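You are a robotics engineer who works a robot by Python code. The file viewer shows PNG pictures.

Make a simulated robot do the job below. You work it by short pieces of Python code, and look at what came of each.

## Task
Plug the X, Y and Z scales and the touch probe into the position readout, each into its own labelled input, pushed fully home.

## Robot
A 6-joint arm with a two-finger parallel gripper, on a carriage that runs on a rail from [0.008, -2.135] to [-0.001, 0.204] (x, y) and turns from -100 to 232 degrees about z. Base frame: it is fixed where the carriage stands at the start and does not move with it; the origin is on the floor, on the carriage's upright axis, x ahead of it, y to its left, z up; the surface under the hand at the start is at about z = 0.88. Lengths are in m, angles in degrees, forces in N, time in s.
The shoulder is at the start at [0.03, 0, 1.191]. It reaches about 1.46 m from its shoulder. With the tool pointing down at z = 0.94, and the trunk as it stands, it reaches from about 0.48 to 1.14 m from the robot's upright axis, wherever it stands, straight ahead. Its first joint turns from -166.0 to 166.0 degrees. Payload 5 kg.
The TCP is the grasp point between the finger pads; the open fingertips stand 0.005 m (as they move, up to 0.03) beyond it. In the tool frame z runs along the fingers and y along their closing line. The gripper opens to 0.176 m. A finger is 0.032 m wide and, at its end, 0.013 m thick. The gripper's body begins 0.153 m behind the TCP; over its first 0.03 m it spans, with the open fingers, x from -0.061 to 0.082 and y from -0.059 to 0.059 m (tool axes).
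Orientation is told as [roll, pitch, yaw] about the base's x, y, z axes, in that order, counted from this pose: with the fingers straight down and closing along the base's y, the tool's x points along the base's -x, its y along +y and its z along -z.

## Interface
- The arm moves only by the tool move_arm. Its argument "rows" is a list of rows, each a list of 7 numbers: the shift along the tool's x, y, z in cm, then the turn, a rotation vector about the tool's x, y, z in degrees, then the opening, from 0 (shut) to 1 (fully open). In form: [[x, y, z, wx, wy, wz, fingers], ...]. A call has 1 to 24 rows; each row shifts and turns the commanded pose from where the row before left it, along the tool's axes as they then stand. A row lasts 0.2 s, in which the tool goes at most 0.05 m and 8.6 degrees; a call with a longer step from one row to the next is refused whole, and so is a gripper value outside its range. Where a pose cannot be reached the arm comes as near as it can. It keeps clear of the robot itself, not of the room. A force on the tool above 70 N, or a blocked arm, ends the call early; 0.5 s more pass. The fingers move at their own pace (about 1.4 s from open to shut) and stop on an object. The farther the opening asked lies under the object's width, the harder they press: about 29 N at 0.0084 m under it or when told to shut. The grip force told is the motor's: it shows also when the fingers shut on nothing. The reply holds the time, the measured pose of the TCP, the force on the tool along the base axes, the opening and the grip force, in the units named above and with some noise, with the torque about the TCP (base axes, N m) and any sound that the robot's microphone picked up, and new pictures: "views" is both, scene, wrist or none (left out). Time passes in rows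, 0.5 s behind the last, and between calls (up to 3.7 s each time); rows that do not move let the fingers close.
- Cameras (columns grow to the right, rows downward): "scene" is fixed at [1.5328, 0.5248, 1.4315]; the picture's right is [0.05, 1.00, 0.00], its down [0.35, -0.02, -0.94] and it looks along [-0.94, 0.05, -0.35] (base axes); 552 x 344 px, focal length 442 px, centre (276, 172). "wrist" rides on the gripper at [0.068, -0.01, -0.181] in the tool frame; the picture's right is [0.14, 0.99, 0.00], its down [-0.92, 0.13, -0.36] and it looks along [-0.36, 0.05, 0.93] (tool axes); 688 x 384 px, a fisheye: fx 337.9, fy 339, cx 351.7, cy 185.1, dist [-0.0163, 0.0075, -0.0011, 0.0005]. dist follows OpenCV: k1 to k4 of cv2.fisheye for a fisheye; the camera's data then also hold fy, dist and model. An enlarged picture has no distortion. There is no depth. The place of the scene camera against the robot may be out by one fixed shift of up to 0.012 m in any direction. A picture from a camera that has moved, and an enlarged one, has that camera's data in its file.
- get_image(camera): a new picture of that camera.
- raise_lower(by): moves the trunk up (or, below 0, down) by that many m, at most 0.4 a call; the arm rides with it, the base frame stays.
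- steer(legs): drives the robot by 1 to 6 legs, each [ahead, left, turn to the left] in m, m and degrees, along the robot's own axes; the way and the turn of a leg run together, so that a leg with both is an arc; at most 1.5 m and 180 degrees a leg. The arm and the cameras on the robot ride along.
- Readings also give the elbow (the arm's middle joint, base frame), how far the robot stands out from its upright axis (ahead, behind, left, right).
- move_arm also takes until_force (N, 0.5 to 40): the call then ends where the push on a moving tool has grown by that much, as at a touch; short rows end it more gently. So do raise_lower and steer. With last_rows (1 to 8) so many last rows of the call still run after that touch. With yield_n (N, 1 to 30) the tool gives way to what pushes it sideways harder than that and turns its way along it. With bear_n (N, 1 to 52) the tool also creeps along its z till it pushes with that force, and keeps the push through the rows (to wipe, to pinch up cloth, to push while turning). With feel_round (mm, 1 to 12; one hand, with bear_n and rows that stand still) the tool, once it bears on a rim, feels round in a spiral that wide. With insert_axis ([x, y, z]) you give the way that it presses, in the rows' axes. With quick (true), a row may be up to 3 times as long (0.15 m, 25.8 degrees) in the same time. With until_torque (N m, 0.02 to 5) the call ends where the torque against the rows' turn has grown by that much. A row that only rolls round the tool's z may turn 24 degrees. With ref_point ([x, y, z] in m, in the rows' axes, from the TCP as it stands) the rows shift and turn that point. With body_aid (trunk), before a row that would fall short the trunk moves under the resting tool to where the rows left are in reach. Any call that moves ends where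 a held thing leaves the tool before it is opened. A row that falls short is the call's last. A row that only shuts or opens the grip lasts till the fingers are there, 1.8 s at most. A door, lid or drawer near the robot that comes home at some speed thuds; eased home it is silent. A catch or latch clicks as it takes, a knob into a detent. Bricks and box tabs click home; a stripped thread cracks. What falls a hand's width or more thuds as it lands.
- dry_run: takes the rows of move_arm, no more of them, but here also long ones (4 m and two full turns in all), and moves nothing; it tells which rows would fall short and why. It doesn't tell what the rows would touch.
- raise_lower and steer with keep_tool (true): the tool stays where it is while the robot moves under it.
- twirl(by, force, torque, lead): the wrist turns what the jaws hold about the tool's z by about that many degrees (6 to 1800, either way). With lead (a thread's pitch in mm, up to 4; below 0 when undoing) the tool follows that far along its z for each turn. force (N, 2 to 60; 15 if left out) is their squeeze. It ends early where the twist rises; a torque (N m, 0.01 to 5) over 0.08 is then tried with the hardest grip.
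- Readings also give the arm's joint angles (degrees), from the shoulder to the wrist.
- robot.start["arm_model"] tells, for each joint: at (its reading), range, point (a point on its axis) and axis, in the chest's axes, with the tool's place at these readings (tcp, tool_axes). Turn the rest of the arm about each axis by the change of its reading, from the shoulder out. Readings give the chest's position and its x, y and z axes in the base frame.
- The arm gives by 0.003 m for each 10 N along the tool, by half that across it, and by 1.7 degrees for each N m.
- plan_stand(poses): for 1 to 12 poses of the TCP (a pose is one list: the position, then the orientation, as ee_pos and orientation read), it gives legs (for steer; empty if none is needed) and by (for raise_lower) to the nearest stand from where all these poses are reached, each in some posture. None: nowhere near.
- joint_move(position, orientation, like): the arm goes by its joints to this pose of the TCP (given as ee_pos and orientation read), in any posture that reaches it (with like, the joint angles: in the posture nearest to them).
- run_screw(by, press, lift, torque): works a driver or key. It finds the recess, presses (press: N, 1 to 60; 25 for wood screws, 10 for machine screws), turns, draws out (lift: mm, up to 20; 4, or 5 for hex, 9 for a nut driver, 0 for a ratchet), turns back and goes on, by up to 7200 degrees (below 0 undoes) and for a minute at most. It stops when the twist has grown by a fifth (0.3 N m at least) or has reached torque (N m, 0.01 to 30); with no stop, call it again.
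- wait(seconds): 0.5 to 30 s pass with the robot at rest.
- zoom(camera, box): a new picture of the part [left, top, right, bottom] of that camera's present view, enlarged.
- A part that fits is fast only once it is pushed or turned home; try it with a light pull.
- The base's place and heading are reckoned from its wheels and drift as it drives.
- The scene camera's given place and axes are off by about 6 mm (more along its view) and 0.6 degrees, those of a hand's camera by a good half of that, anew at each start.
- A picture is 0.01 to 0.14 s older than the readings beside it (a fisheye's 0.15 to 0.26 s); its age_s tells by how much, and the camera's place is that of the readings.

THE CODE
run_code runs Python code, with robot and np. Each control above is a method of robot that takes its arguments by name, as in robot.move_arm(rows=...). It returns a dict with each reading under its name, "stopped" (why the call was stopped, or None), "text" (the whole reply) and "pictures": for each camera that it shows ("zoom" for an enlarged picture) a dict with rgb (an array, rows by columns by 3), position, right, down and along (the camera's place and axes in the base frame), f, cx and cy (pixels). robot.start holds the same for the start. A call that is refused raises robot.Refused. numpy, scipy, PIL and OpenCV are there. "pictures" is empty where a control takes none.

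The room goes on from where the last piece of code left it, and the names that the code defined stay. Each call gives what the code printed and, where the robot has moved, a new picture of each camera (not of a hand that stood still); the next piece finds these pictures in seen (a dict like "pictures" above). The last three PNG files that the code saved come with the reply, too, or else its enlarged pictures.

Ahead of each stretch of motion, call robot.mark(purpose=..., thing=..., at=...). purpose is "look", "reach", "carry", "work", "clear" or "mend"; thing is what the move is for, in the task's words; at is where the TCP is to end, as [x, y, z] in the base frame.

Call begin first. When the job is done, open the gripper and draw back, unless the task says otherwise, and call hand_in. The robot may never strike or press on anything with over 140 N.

Request:
begin()

```text
The code runs in /workdir/runs/start0.
time: 0.0
ee_pos: [0.6276, 0.5621, 1.2629]
orientation: [0.0, 0.0, 0.1]
ft_force: [1.5, 0.0, -0.4]
moment: [-0.02, 0.0, -0.01]
gripper_width: 0.1762
grasp_force: 0.1
joint angles: [-43.3, 30.3, 0.0, 81.6, 0.0, 68.1, 43.3]
elbow: [0.2995, 0.2514, 1.7293]
trunk travel left (down, up): [-0.158, 0.192]
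robot x, y, heading: [-0.0004, -0.0019, 0.1]
stands out: [0.694, 0.247, 0.682, 2.366]
chest position: [0.0003, -0.0011, 1.1908]
chest axes: [[1.0, 0.0, 0.0], [0.0, 1.0, 0.0], [0.0, 0.0, 1.0]]
at 0 s; pictures: scene, wrist
```

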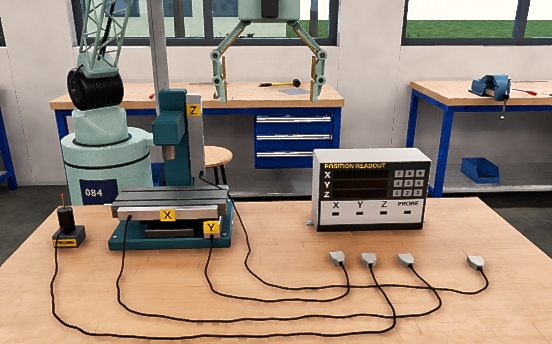

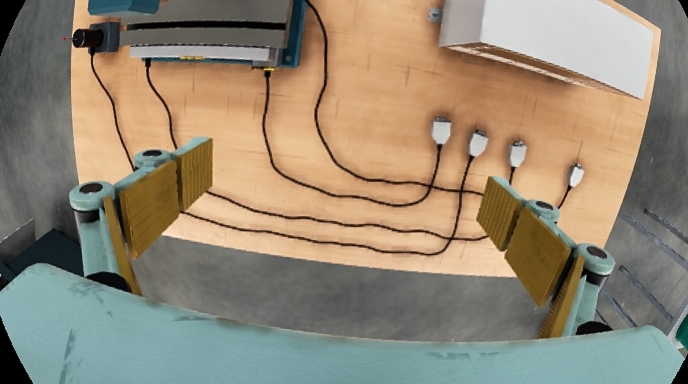

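```python
import json
from PIL import Image
s=robot.start
print({k:v for k,v in s.items() if k not in('pictures','text')})
for k,p in s['pictures'].items(): print(k,{a:b for a,b in p.items() if a!='rgb'})
z1=robot.zoom(camera='scene',box=[300,140,440,240])
z2=robot.zoom(camera='scene',box=[320,235,500,320])
z3=robot.zoom(camera='wrist',box=[410,90,610,220])
for z in (z1,z2,z3):
    p=z['pictures']['zoom'];print(p['rgb'].shape,{a:b for a,b in p.items() if a!='rgb'})
```

```text
{'stopped': None, 'time': 0.0, 'ee_pos': [0.6276, 0.5621, 1.2629], 'orientation': [0.0, 0.0, 0.1], 'ft_force': [1.5, 0.0, -0.4], 'moment': [-0.02, 0.0, -0.01], 'gripper_width': 0.1762, 'grasp_force': 0.1, 'joint angles': [-43.3, 30.3, 0.0, 81.6, 0.0, 68.1, 43.3], 'elbow': [0.2995, 0.2514, 1.7293], 'trunk travel left (down, up)': [-0.158, 0.192], 'robot x, y, heading': [-0.0004, -0.0019, 0.1], 'stands out': [0.694, 0.247, 0.682, 2.366], 'chest position': [0.0003, -0.0011, 1.1908], 'chest axes': [[1.0, 0.0, 0.0], [0.0, 1.0, 0.0], [0.0, 0.0, 1.0]], 'arm_model': {'at': [-43.26, 30.27, 0.0, 81.59, 0.0, 68.13, 43.26], 'range': [[-164.0, 164.0], [-84.0, 118.0], [0.0, 0.0], [2.0, 147.0], [-164.0, 164.0], [-115.0, 115.0], [-172.0, 172.0]], 'point': [[0.03, 0.0, -0.178], [0.03, 0.0, 0.0], [0.1015, 0.0673, 0.1683], [0.2968, 0.2511, 0.5383], [0.4107, 0.3583, 0.524], [0.6269, 0.5617, 0.4049], [0.6269, 0.5617, 0.3349]], 'axis': [[0.0, 0.0, -1.0], [-0.6853, 0.7283, 0.0], [0.0, 0.0, 0.0], [-0.6853, 0.7283, 0.0], [0.6759, 0.636, -0.3724], [-0.6853, 0.7282, 0.0], [0.0001, 0.0, -1.0]], 'slides': [False, False, False, False, False, False, False], 'tcp': [0.6269, 0.5617, 0.0719], 'tool_axes': [[-1.0, 0.0001, -0.0001], [0.0001, 1.0, 0.0], [0.0001, 0.0, -1.0]]}}
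scene {'position': array([1.5328, 0.5248, 1.4315]), 'right': array([0.0519, 0.9987, 0.    ]), 'down': array([ 0.3453, -0.0179, -0.9383]), 'along': array([-0.9371,  0.0487, -0.3457]), 'f': 442.5, 'cx': 276.0, 'cy': 172.0, 'age_s': 0.084}
wrist {'position': array([0.559 , 0.5534, 1.4435]), 'right': array([-1.381e-01,  9.904e-01, -6.000e-04]), 'down': array([0.923 , 0.129 , 0.3627]), 'along': array([ 0.3593,  0.0496, -0.9319]), 'f': 337.9, 'cx': 351.7, 'cy': 185.1, 'fy': 339.0, 'dist': array([-0.0163,  0.0075, -0.0011,  0.0005]), 'model': 'fisheye', 'age_s': 0.158}
(344, 552, 3) {'position': array([1.5328, 0.5248, 1.4315]), 'right': array([0.0519, 0.9987, 0.    ]), 'down': array([ 0.3453, -0.0179, -0.9383]), 'along': array([-0.9371,  0.0487, -0.3457]), 'f': 1522.2, 'cx': -47.4, 'cy': 110.1, 'age_s': 0.084}
(344, 552, 3) {'position': array([1.5328, 0.5248, 1.4315]), 'right': array([0.0519, 0.9987, 0.    ]), 'down': array([ 0.3453, -0.0179, -0.9383]), 'along': array([-0.9371,  0.0487, -0.3457]), 'f': 1357.0, 'cx': -134.9, 'cy': -151.5, 'age_s': 0.084}
(688, 688, 3) {'position': array([0.559 , 0.5534, 1.4435]), 'right': array([-1.381e-01,  9.904e-01, -6.000e-04]), 'down': array([0.923 , 0.129 , 0.3627]), 'along': array([ 0.3593,  0.0496, -0.9319]), 'f': 826.2, 'cx': -144.5, 'cy': 442.3, 'age_s': 0.158}
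at 0 s; pictures: 002_zoom.png, 003_zoom.png, 004_zoom.png
```

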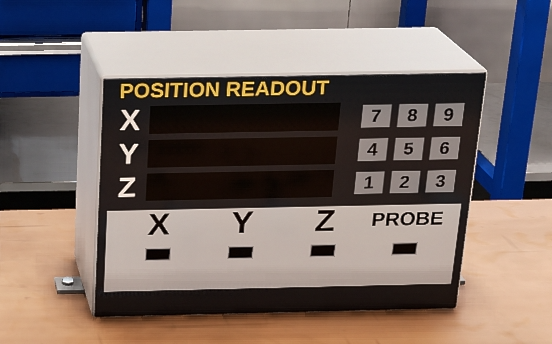

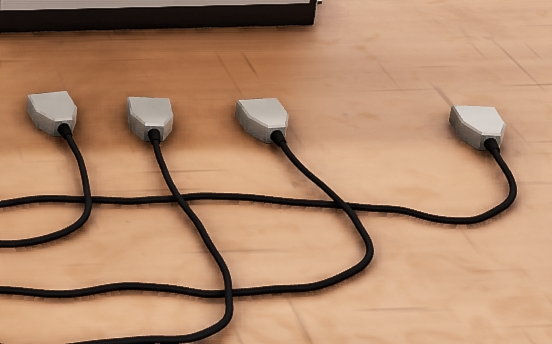

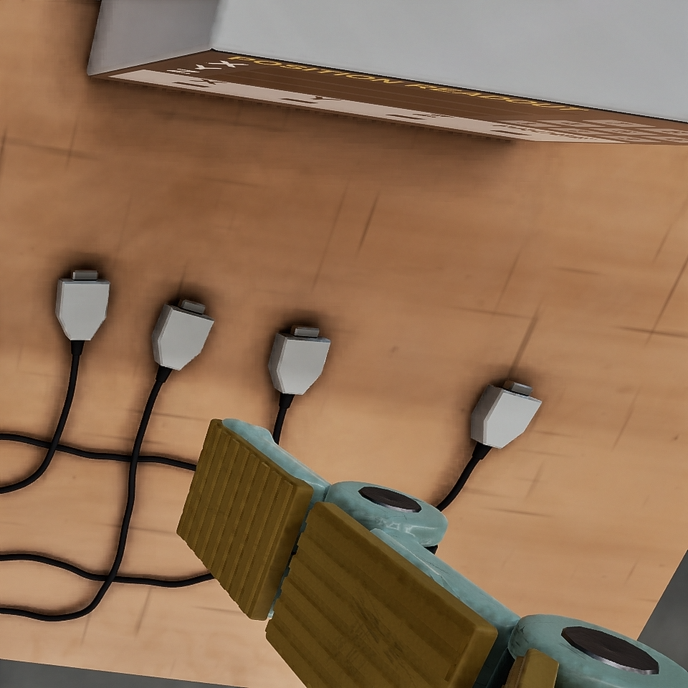

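```python
Z={}
def zm(cam,box,name=None):
    p=robot.zoom(camera=cam,box=box)['pictures']['zoom']
    if name: Z[name]=p
    return p
a=zm('scene',[30,170,290,344],'sL'); b=zm('scene',[230,190,500,344],'sR'); c=zm('scene',[140,80,260,160],'sZ')
def save(p,name,sc=1):
    im=Image.fromarray(p['rgb'] if isinstance(p,dict) else p)
    if sc!=1: im=im.resize((int(im.width*sc),int(im.height*sc)),Image.BICUBIC)
    im.save(name)
save(a,'a.png',2);save(b,'b.png',2);save(c,'c.png',1)
```

```text
at 0 s; pictures: a.png, b.png, c.png
```

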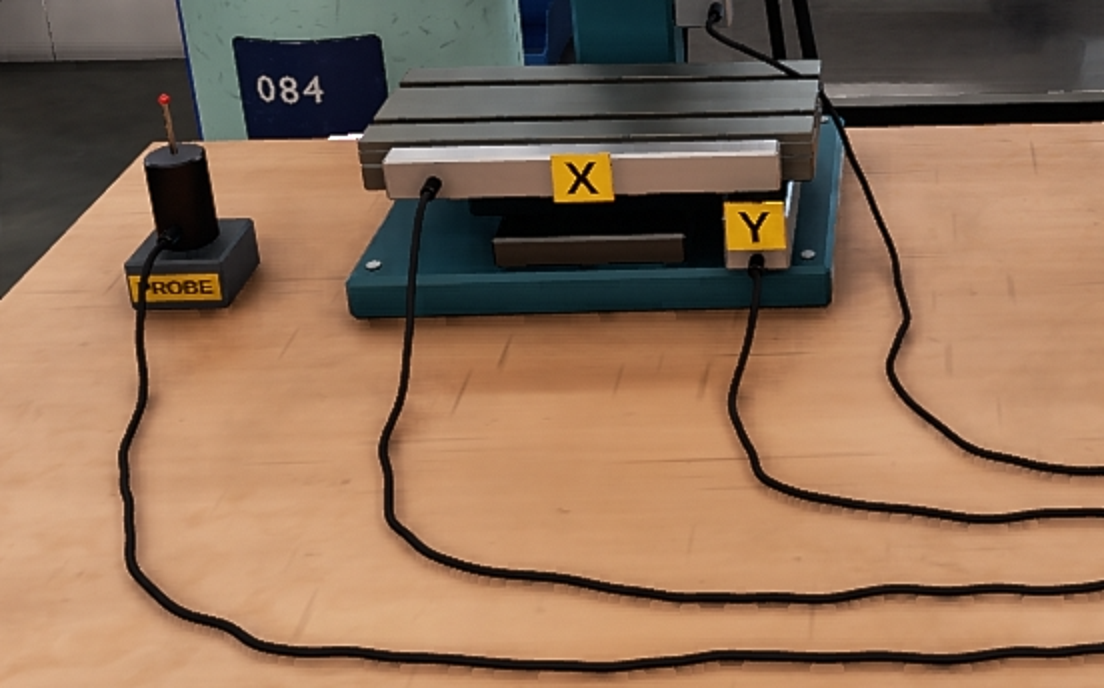

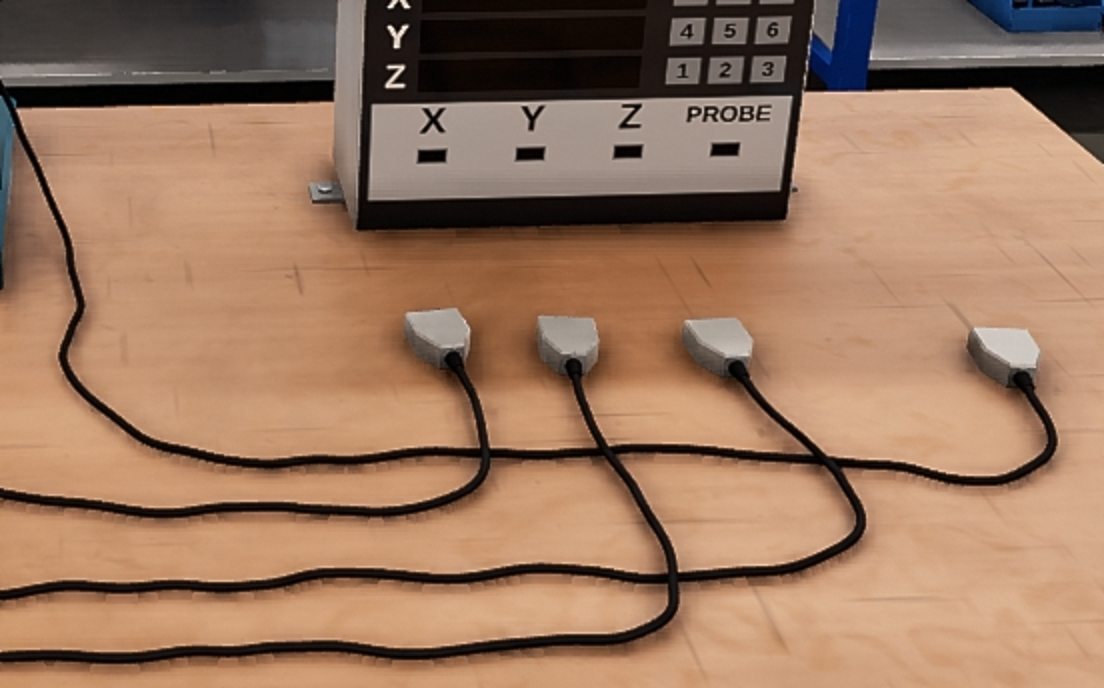

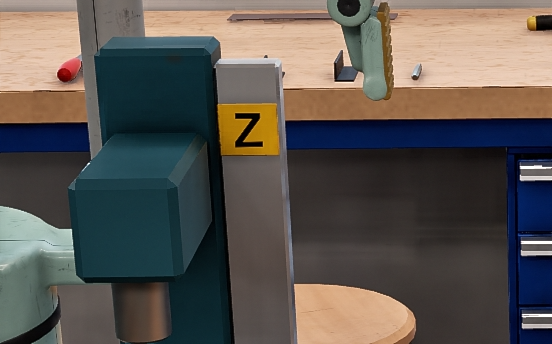

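```python
a=zm('scene',[322,195,374,227],'sock12'); b=zm('scene',[372,195,424,227],'sock34'); c=zm('wrist',[420,105,500,165],'wp12')
save(a,'a.png',2);save(b,'b.png',2);save(c,'c.png',1.5)
for p in (a,b,c): print(p['rgb'].shape,{a:b for a,b in p.items() if a!='rgb'})
```

```text
(344, 552, 3) {'position': array([1.5328, 0.5248, 1.4315]), 'right': array([0.0519, 0.9987, 0.    ]), 'down': array([ 0.3453, -0.0179, -0.9383]), 'along': array([-0.9371,  0.0487, -0.3457]), 'f': 4697.3, 'cx': -488.3, 'cy': -242.0, 'age_s': 0.084}
(344, 552, 3) {'position': array([1.5328, 0.5248, 1.4315]), 'right': array([0.0519, 0.9987, 0.    ]), 'down': array([ 0.3453, -0.0179, -0.9383]), 'along': array([-0.9371,  0.0487, -0.3457]), 'f': 4697.3, 'cx': -1019.1, 'cy': -242.0, 'age_s': 0.084}
(688, 688, 3) {'position': array([0.559 , 0.5534, 1.4435]), 'right': array([-1.381e-01,  9.904e-01, -6.000e-04]), 'down': array([0.923 , 0.129 , 0.3627]), 'along': array([ 0.3593,  0.0496, -0.9319]), 'f': 2495.9, 'cx': -513.1, 'cy': 742.5, 'age_s': 0.158}
at 0 s; pictures: a.png, b.png, c.png
```

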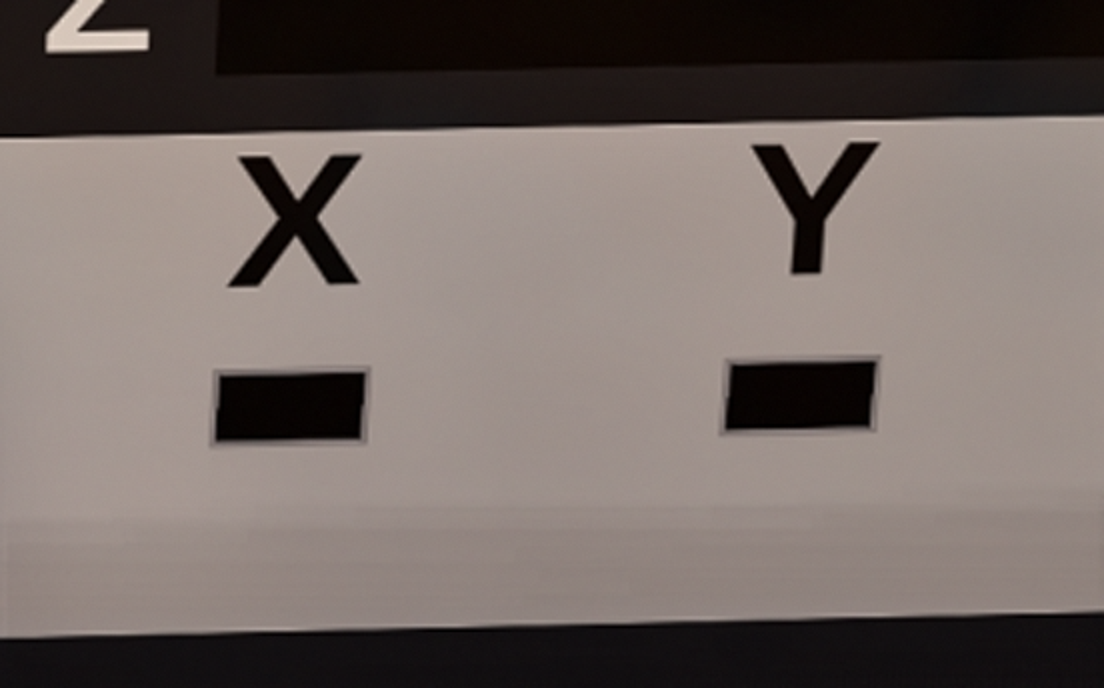

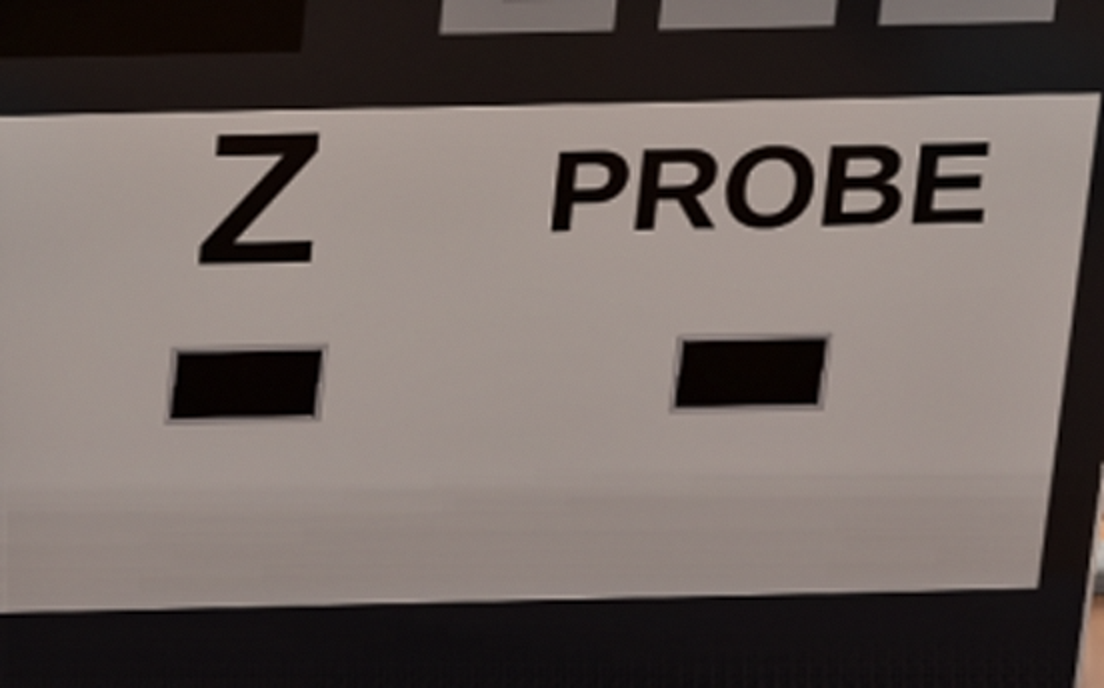

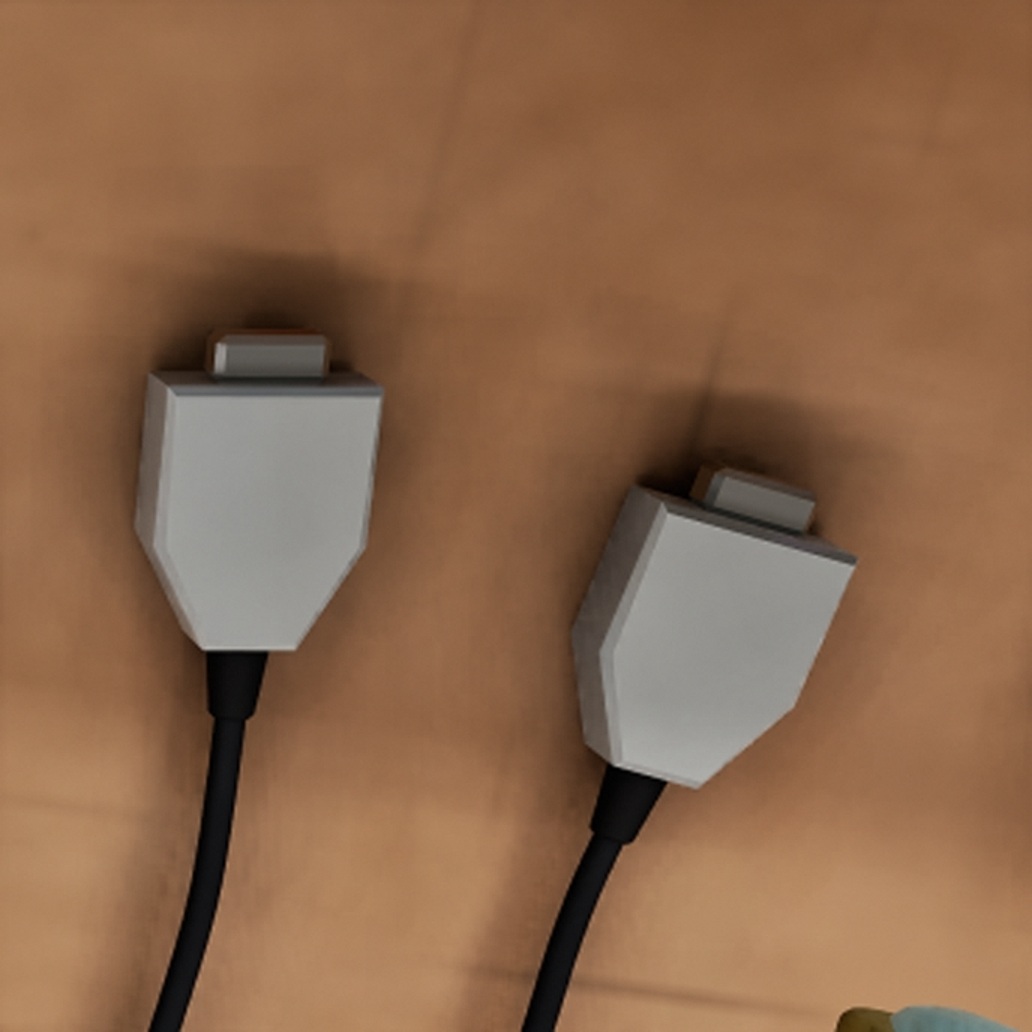

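```python
a=zm('wrist',[495,125,600,200],'wp34'); b=zm('wrist',[425,10,660,115],'wbox'); c=zm('scene',[322,240,382,278],'sp12')
save(a,'a.png',1.5);save(b,'b.png',1.5);save(c,'c.png',2)
for p in (a,b,c): print(p['rgb'].shape,{a:b for a,b in p.items() if a!='rgb'})
```

```text
(688, 688, 3) {'position': array([0.559 , 0.5534, 1.4435]), 'right': array([-1.381e-01,  9.904e-01, -6.000e-04]), 'down': array([0.923 , 0.129 , 0.3627]), 'along': array([ 0.3593,  0.0496, -0.9319]), 'f': 1454.1, 'cx': -658.9, 'cy': 466.6, 'age_s': 0.158}
(688, 688, 3) {'position': array([0.559 , 0.5534, 1.4435]), 'right': array([-1.381e-01,  9.904e-01, -6.000e-04]), 'down': array([0.923 , 0.129 , 0.3627]), 'along': array([ 0.3593,  0.0496, -0.9319]), 'f': 519.7, 'cx': -116.5, 'cy': 627.0, 'age_s': 0.158}
(344, 552, 3) {'position': array([1.5328, 0.5248, 1.4315]), 'right': array([0.0519, 0.9987, 0.    ]), 'down': array([ 0.3453, -0.0179, -0.9383]), 'along': array([-0.9371,  0.0487, -0.3457]), 'f': 4005.8, 'cx': -412.0, 'cy': -615.6, 'age_s': 0.084}
at 0 s; pictures: a.png, b.png, c.png
```

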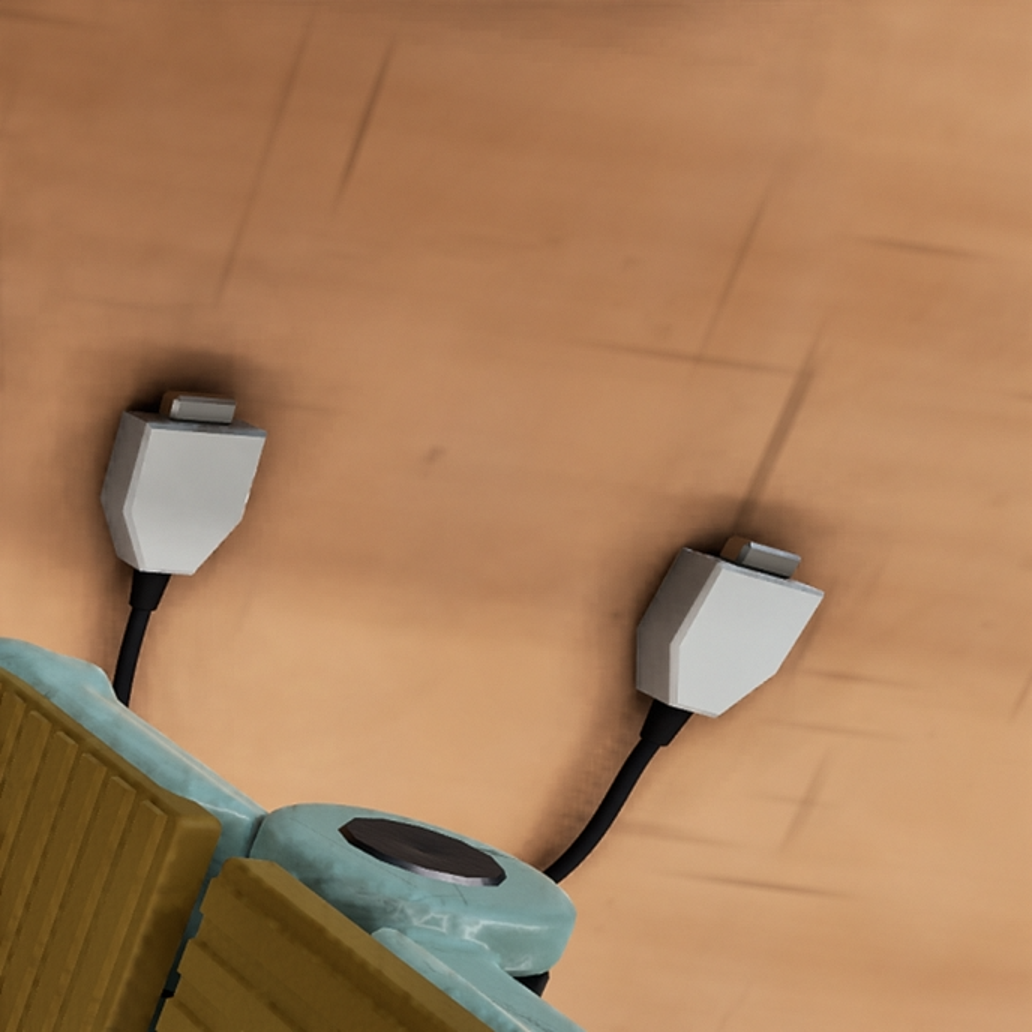

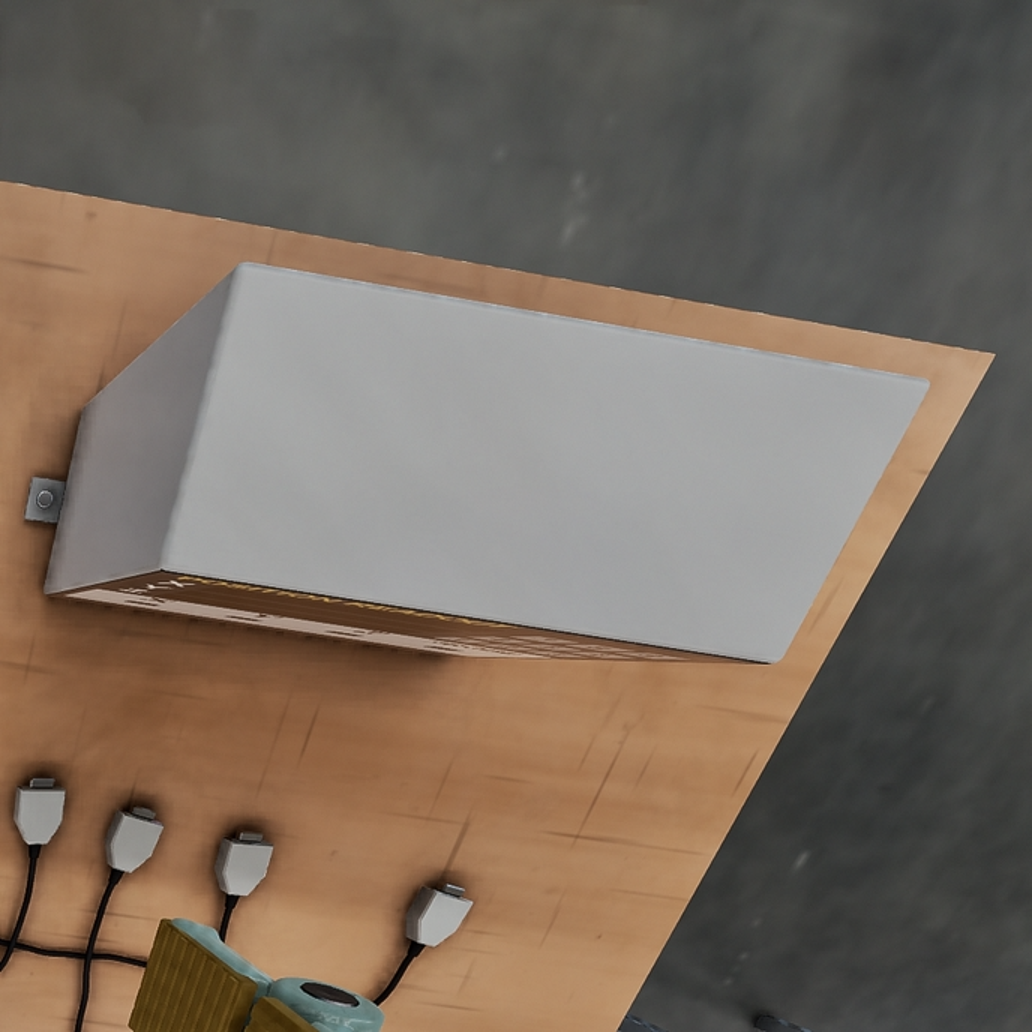

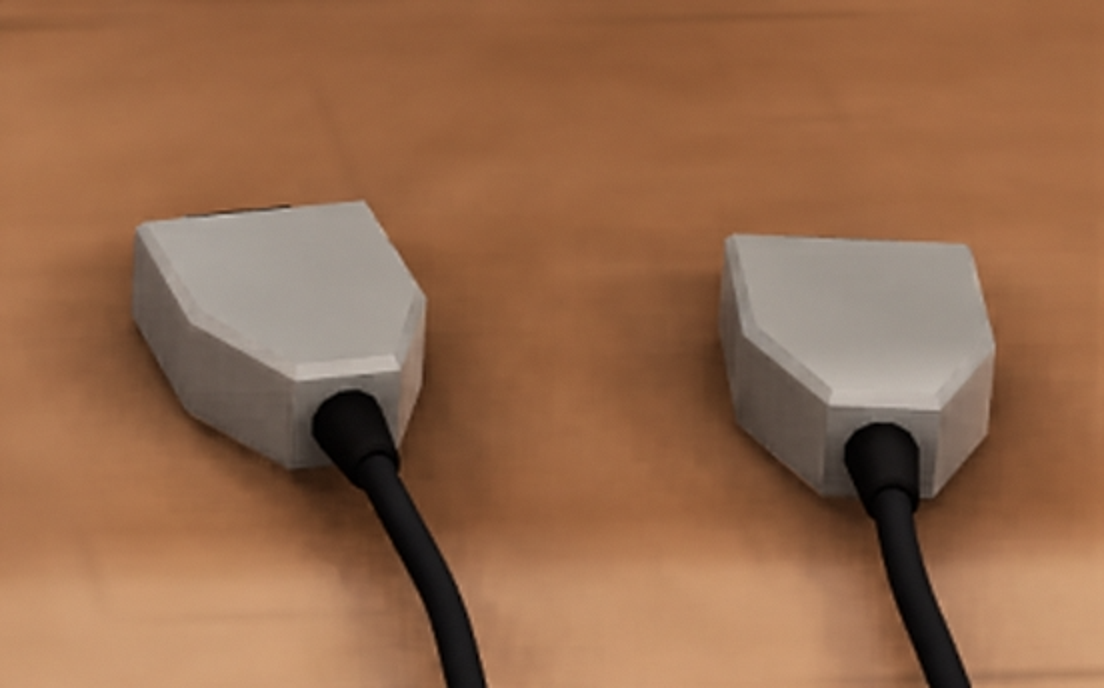

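```python
a=zm('scene',[385,240,445,278],'sp3'); b=zm('scene',[445,242,505,280],'sp4'); c=zm('scene',[295,142,445,236],'sbox')
save(a,'a.png',2);save(b,'b.png',2);save(c,'c.png',2)
for p in (a,b,c): print(p['rgb'].shape,{a:b for a,b in p.items() if a!='rgb'})
```

```text
(344, 552, 3) {'position': array([1.5328, 0.5248, 1.4315]), 'right': array([0.0519, 0.9987, 0.    ]), 'down': array([ 0.3453, -0.0179, -0.9383]), 'along': array([-0.9371,  0.0487, -0.3457]), 'f': 4005.8, 'cx': -982.3, 'cy': -615.6, 'age_s': 0.084}
(344, 552, 3) {'position': array([1.5328, 0.5248, 1.4315]), 'right': array([0.0519, 0.9987, 0.    ]), 'down': array([ 0.3453, -0.0179, -0.9383]), 'along': array([-0.9371,  0.0487, -0.3457]), 'f': 4005.8, 'cx': -1525.5, 'cy': -633.7, 'age_s': 0.084}
(344, 552, 3) {'position': array([1.5328, 0.5248, 1.4315]), 'right': array([0.0519, 0.9987, 0.    ]), 'down': array([ 0.3453, -0.0179, -0.9383]), 'along': array([-0.9371,  0.0487, -0.3457]), 'f': 1619.4, 'cx': -68.0, 'cy': 109.8, 'age_s': 0.084}
at 0 s; pictures: a.png, b.png, c.png
```

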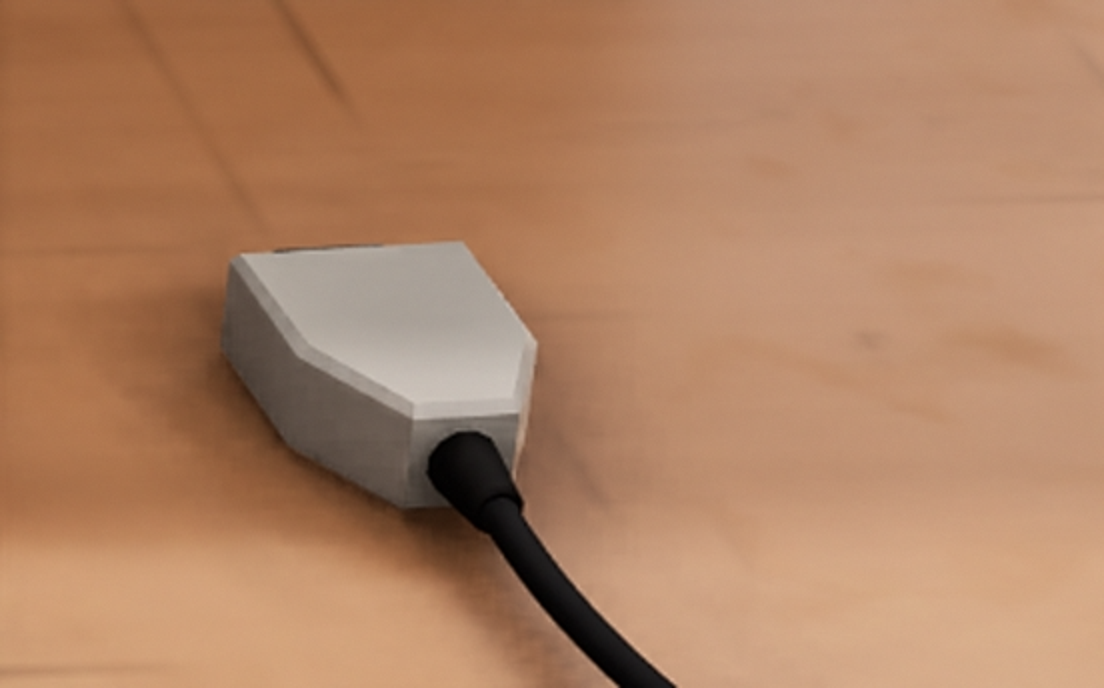

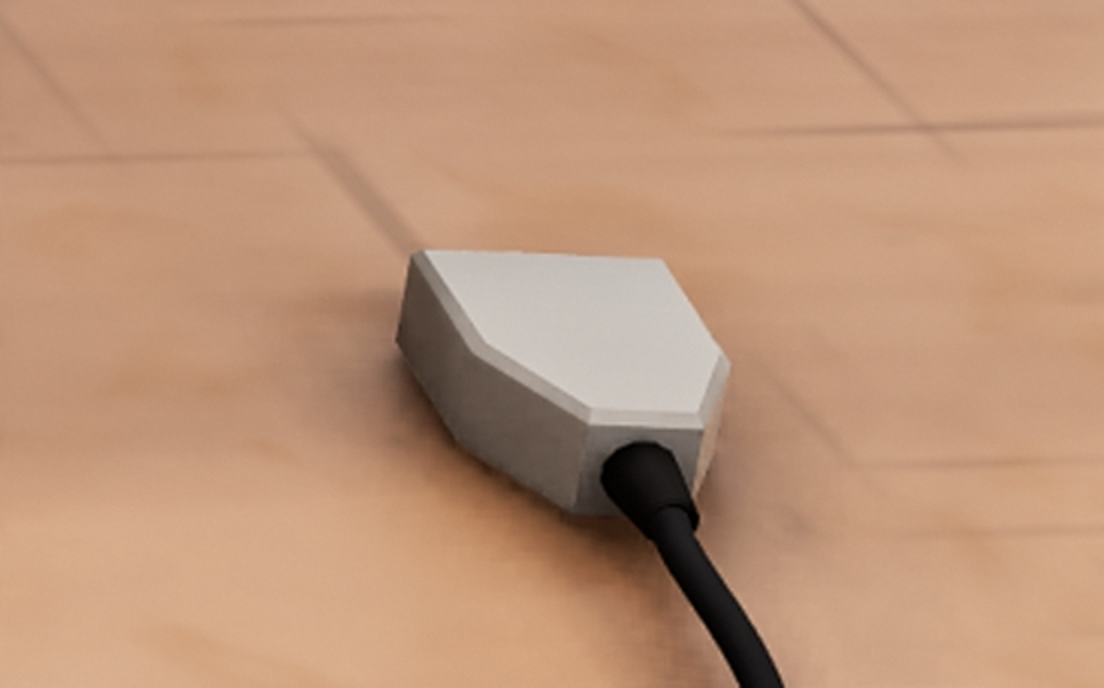

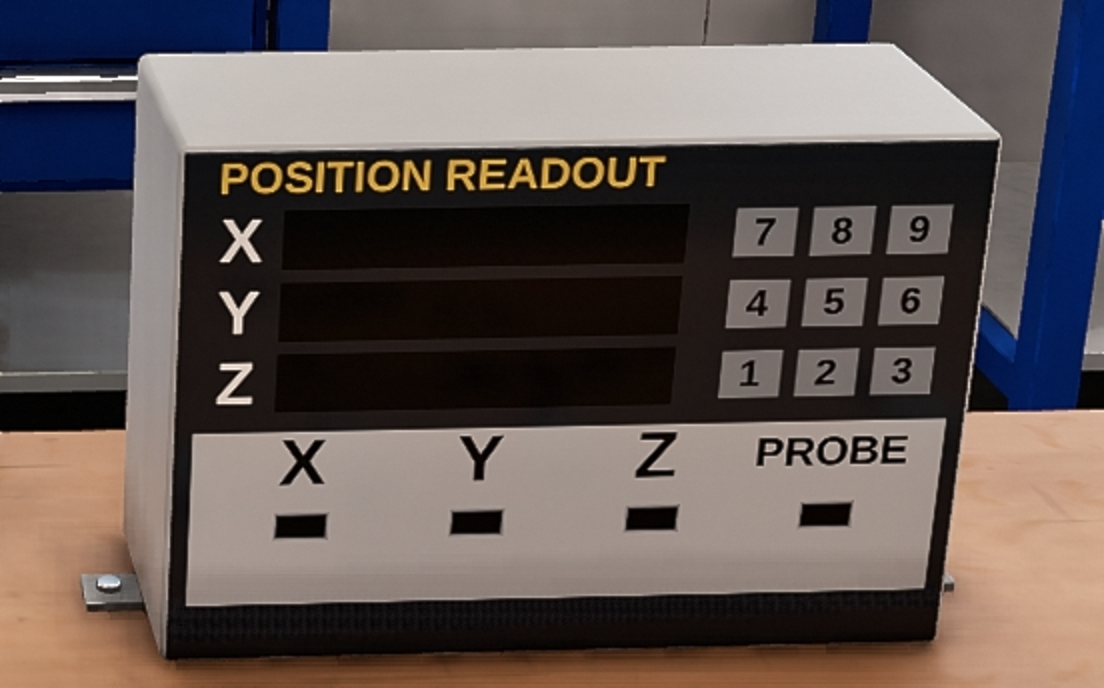

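```python
np.set_printoptions(precision=4,suppress=True,linewidth=160)
from scipy.spatial.transform import Rotation as Rot
def ray(p,u,v,sc=1):
    u=u/sc;v=v/sc
    d=p['right']*(u-p['cx'])/p['f']+p['down']*(v-p['cy'])/p['f']+p['along']
    return np.array(p['position']),d/np.linalg.norm(d)
def proj(p,X,sc=1):
    X=np.asarray(X)-p['position']
    z=X@p['along']
    return np.stack([(X@p['right'])/z*p['f']+p['cx'],(X@p['down'])/z*p['f']+p['cy']],-1)*sc
def tri(*rays):
    A=np.zeros((3,3));b=np.zeros(3)
    for o,d in rays:
        M=np.eye(3)-np.outer(d,d);A+=M;b+=M@o
    X=np.linalg.solve(A,b)
    return X,[round(float(np.linalg.norm(np.cross(X-o,d)))*1000,2) for o,d in rays]
def onz(r,z):
    o,d=r;return o+d*(z-o[2])/d[2]
# top face corners: FL, FR, ML, MR, BL, BR
W={1:('wp12',[(176,396),(379,396),(165,549),(361,549),(205,648),(293,648)]),
   2:('wp12',[(668,511),(853,566),(612,652),(792,707),(622,764),(699,786)]),
   3:('wp34',[(153,428),(265,437),(130,511),(241,519),(140,569),(190,573)]),
   4:('wp34',[(722,562),(822,596),(679,644),(776,674),(676,704),(718,716)])}
S={1:('sp12',[(150,223),(361,201),(202,316),(415,293),(297,365),(394,355)]),
   2:('sp12',[(736,235),(964,245),(752,328),(983,337),(832,389),(936,393)]),
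   3:('sp3',[(243,254),(461,242),(306,346),(526,335),(414,403),(514,398)]),
   4:('sp4',[(426,251),(660,260),(484,343),(720,352),(591,407),(696,412)])}
for k in W:
    print(k)
    for (a,b) in zip(W[k][1],S[k][1]):
        print(*tri(ray(Z[W[k][0]],*a,1.5),ray(Z[S[k][0]],*b,2)))
print('box')
BW=[(162,570),(776,663),(47,594),(241,263),(929,381),(45,498)]
BS=[(184,153),(1000,140),(166,659),(141,56),(893,43),(108,581)]
for a,b in zip(BW,BS): print(*tri(ray(Z['wbox'],*a,1.5),ray(Z['sbox'],*b,2)))
for a,b in zip([(143,603),(243,617),(345,632),(448,647)],[(301,526),(477,522),(651,518),(825,514)]): print(*tri(ray(Z['wbox'],*a,1.5),ray(Z['sbox'],*b,2)))
```

```text
1
[0.6387 0.6994 0.9008] [2.88, 2.88]
[0.6346 0.728  0.901 ] [3.31, 3.31]
[0.6609 0.7027 0.9005] [3.23, 3.23]
[0.6568 0.7308 0.9007] [3.51, 3.51]
[0.6744 0.712  0.9013] [2.98, 2.98]
[0.6726 0.7247 0.9014] [3.16, 3.16]
2
[0.6451 0.7742 0.9009] [3.08, 3.08]
[0.6492 0.8029 0.9012] [3.34, 3.34]
[0.6668 0.7715 0.9006] [3.49, 3.49]
[0.671  0.7998 0.9012] [3.66, 3.66]
[0.683  0.7774 0.9015] [3.33, 3.33]
[0.6847 0.7899 0.9016] [3.2, 3.2]
3
[0.654  0.8557 0.9013] [3.27, 3.27]
[0.6523 0.8846 0.9013] [3.32, 3.32]
[0.6759 0.8569 0.9012] [3.38, 3.38]
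[0.674  0.8858 0.9009] [3.62, 3.62]
[0.6907 0.8651 0.9015] [2.75, 2.75]
[0.6899 0.8781 0.9015] [2.95, 2.95]
4
[0.6681 1.0146 0.9003] [3.0, 3.0]
[0.673  1.0428 0.9014] [3.43, 3.43]
[0.6909 1.0116 0.9012] [3.43, 3.43]
[0.6951 1.0395 0.9019] [3.65, 3.65]
[0.7069 1.0172 0.9019] [3.42, 3.42]
[0.7086 1.0296 0.9019] [3.49, 3.49]
box
[0.5131 0.688  1.078 ] [2.91, 2.91]
[0.5118 0.9663 1.0782] [2.6, 2.6]
[0.5131 0.6889 0.8876] [3.68, 3.68]
[0.4085 0.6868 1.0793] [2.38, 2.38]
[0.4074 0.9654 1.0798] [1.54, 1.54]
[0.4604 0.674  0.8923] [3.11, 3.11]
[0.5143 0.734  0.9395] [3.11, 3.11]
[0.5135 0.796  0.9391] [2.57, 2.57]
[0.5131 0.8584 0.9395] [3.12, 3.12]
[0.5127 0.9215 0.94  ] [4.02, 4.02]
at 0 s; pictures: none, as the robot has not moved
```

```python
a=zm('scene',[325,268,445,340],'cross'); b=zm('wrist',[400,150,500,260],'wcross'); c=zm('scene',[195,0,345,110],'sgrip')
save(a,'a.png',2);save(b,'b.png',1.5);save(c,'c.png',2)
```

```text
at 0 s; pictures: a.png, b.png, c.png
```

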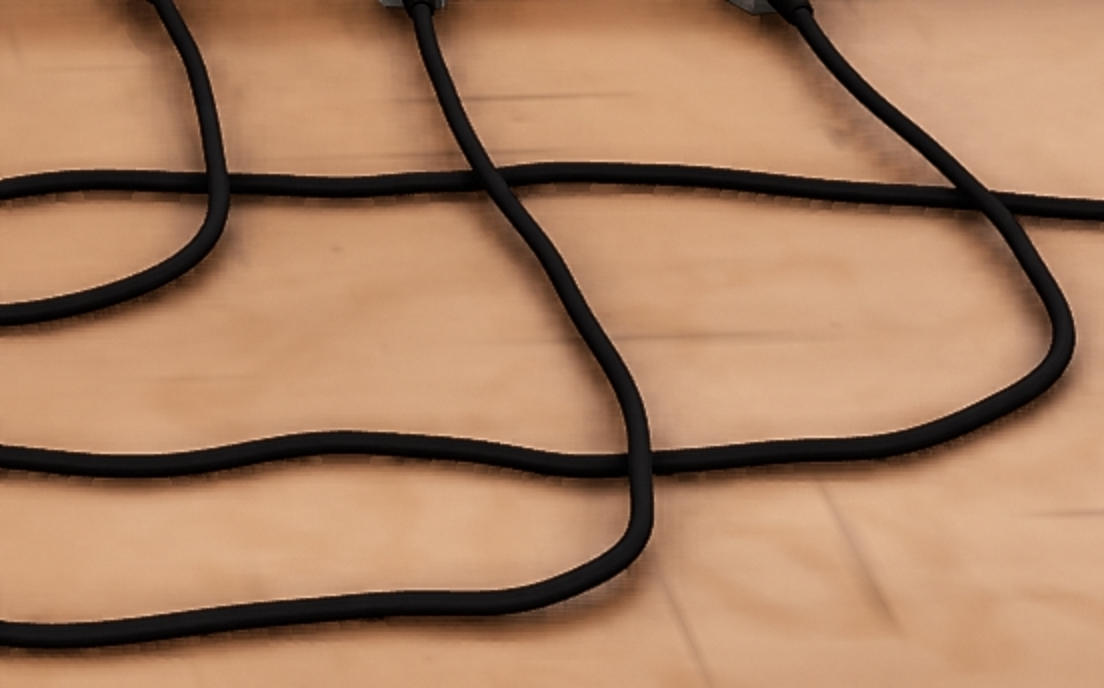

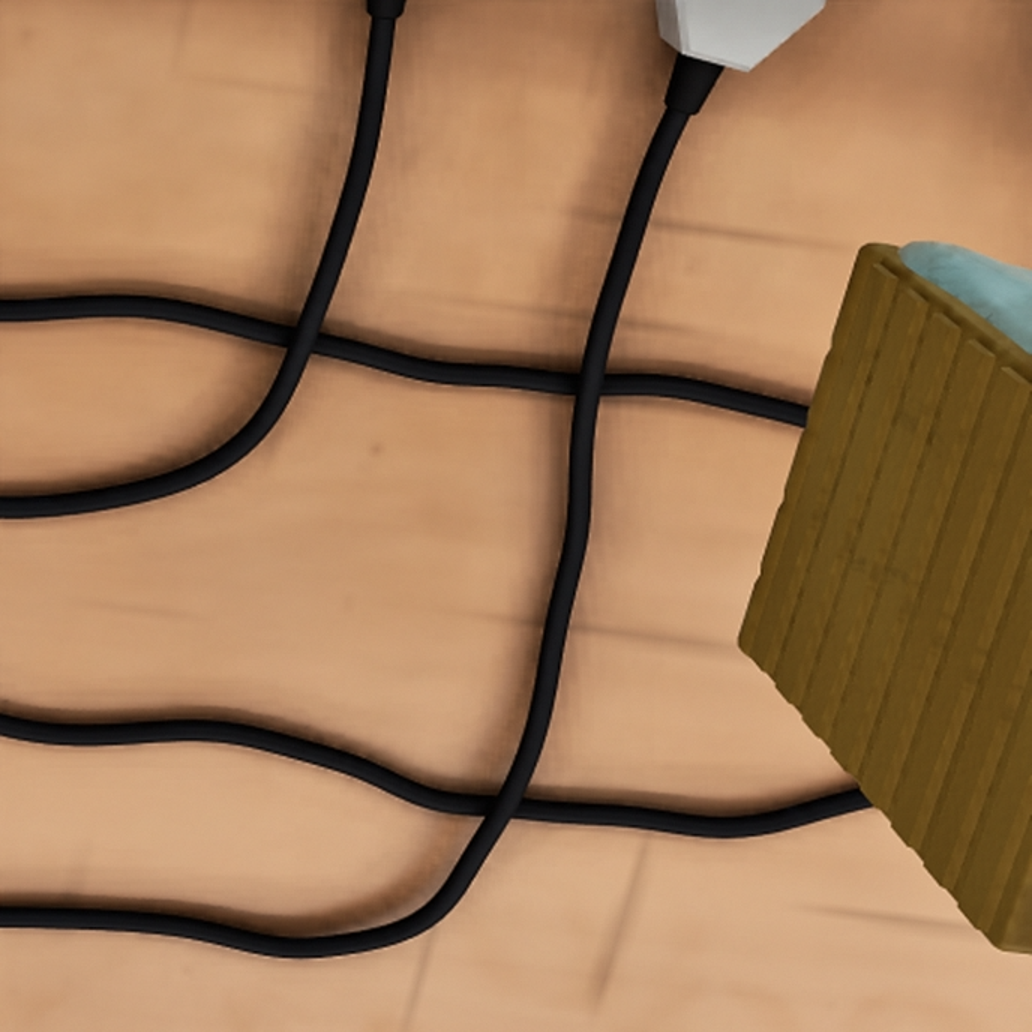

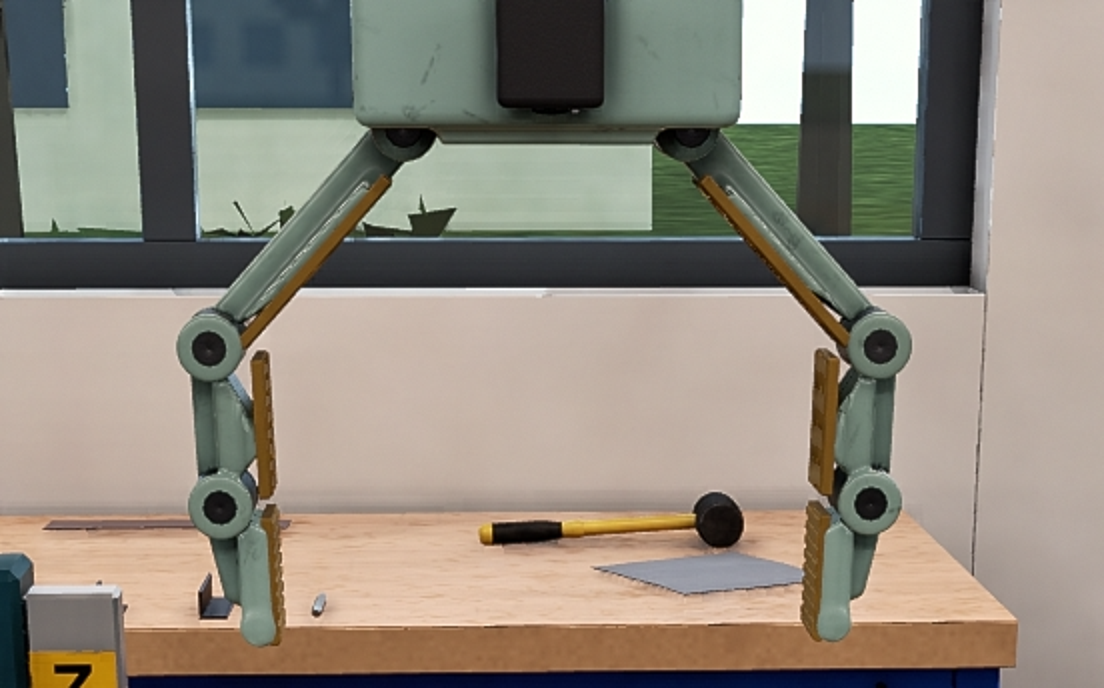

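```python
poses=[[0.655,0.717,0.915,0,0,188],[0.665,0.786,0.915,0,0,172],[0.671,0.871,0.915,0,0,184],[0.689,1.026,0.915,0,0,171],[0.689,1.026,1.0,0,0,171],[0.53,0.734,0.962,0,0,180],[0.53,0.921,0.962,0,0,180]]
r=robot.plan_stand(poses=poses);print(r['text'] if isinstance(r,dict) else r)
r=robot.get_image(camera='wrist');print(r['text']);print({a:b for a,b in r['pictures']['wrist'].items() if a!='rgb'})
# a few more start views for calibration
for nm,box in dict(w0_mill=[230,0,330,100],w0_boxL=[420,0,520,70],w0_probe=[50,10,170,90],w0_face=[435,25,580,100]).items(): zm('wrist',box,nm)
save(Z['w0_face'],'a.png',1.5)
```

```text
legs: [[-0.0007, 0.2006, 0.0]]
by: 0.0
taken
{'position': array([0.559 , 0.5534, 1.4435]), 'right': array([-0.1381,  0.9904, -0.0006]), 'down': array([0.923 , 0.129 , 0.3627]), 'along': array([ 0.3593,  0.0496, -0.9319]), 'f': 337.9, 'cx': 351.7, 'cy': 185.1, 'fy': 339.0, 'dist': array([-0.0163,  0.0075, -0.0011,  0.0005]), 'model': 'fisheye', 'age_s': 0.158}
at 0 s; pictures: scene, wrist, a.png
```

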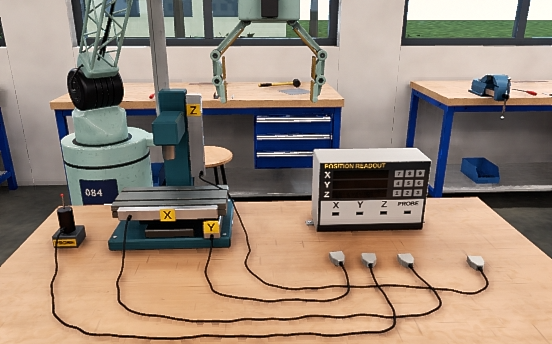

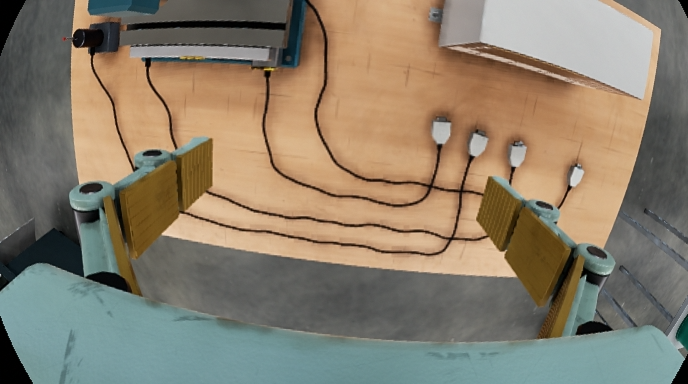

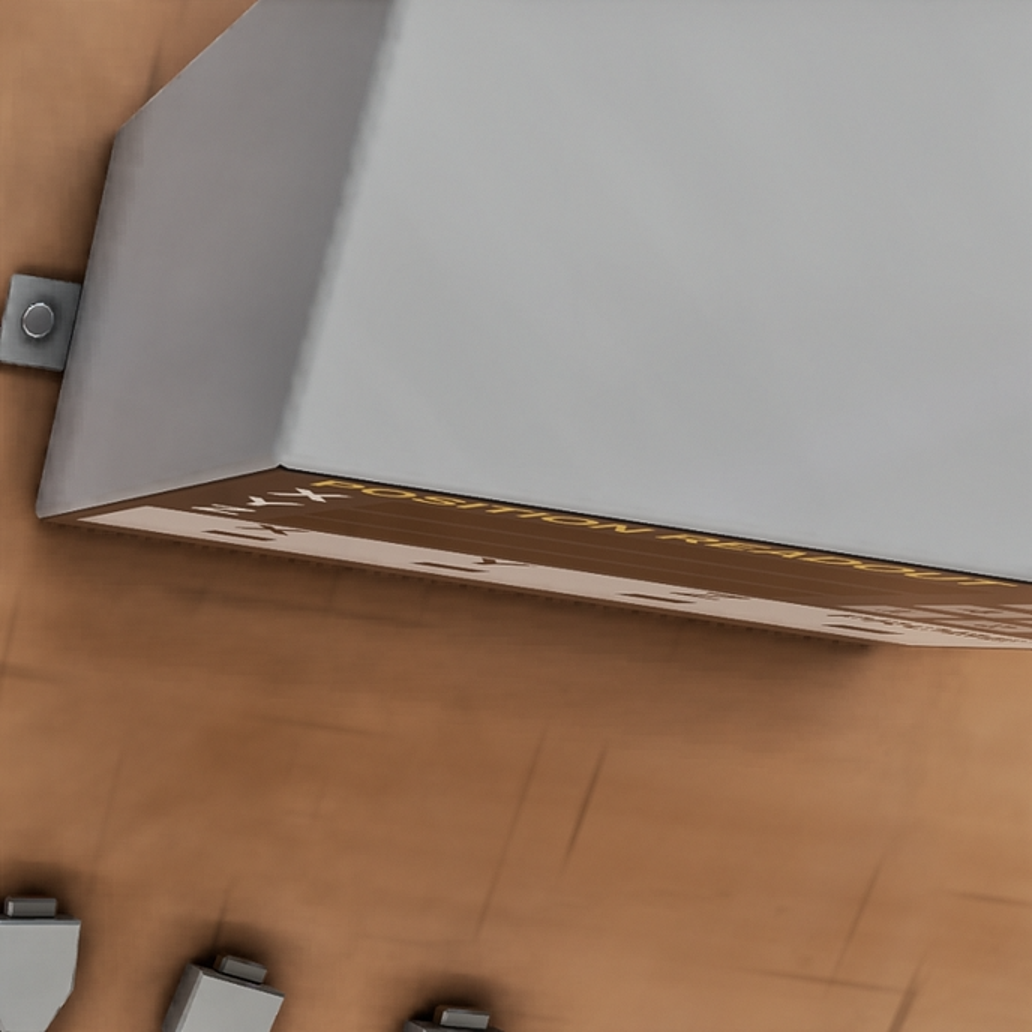

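```python
LOG=[]
robot.mark(purpose='reach',thing='Y scale plug',at=[0.627,0.762,1.263])
r=robot.steer(legs=[[-0.0007,0.2006,0]]);LOG.append(r);print(r['text'])
p=robot.get_image(camera='wrist')['pictures']['wrist'];print({a:b for a,b in p.items() if a!='rgb'})
```

```text
time: 1.9
ee_pos: [0.6275, 0.7596, 1.2625]
orientation: [-0.1, 0.1, -0.2]
ft_force: [-1.2, -0.5, 0.4]
moment: [0.01, -0.04, 0.02]
gripper_width: 0.1762
grasp_force: 0.1
joint angles: [-43.3, 30.3, 0.0, 81.6, 0.0, 68.1, 43.3]
elbow: [0.2935, 0.4524, 1.7283]
trunk travel left (down, up): [-0.158, 0.192]
robot x, y, heading: [0.0009, 0.1976, -0.3]
stands out: [0.694, 0.247, 0.682, 2.565]
chest position: [0.0007, 0.1988, 1.1907]
chest axes: [[1.0, -0.0033, 0.0], [0.0033, 1.0, -0.0001], [0.0, 0.0001, 1.0]]
{'position': array([0.5601, 0.7498, 1.4432]), 'right': array([-0.1354,  0.9908, -0.0002]), 'down': array([0.923 , 0.1262, 0.3636]), 'along': array([ 0.3603,  0.0491, -0.9315]), 'f': 337.9, 'cx': 351.7, 'cy': 185.1, 'fy': 339.0, 'dist': array([-0.0163,  0.0075, -0.0011,  0.0005]), 'model': 'fisheye', 'age_s': 0.176}
at 2 s; pictures: scene, wrist
```

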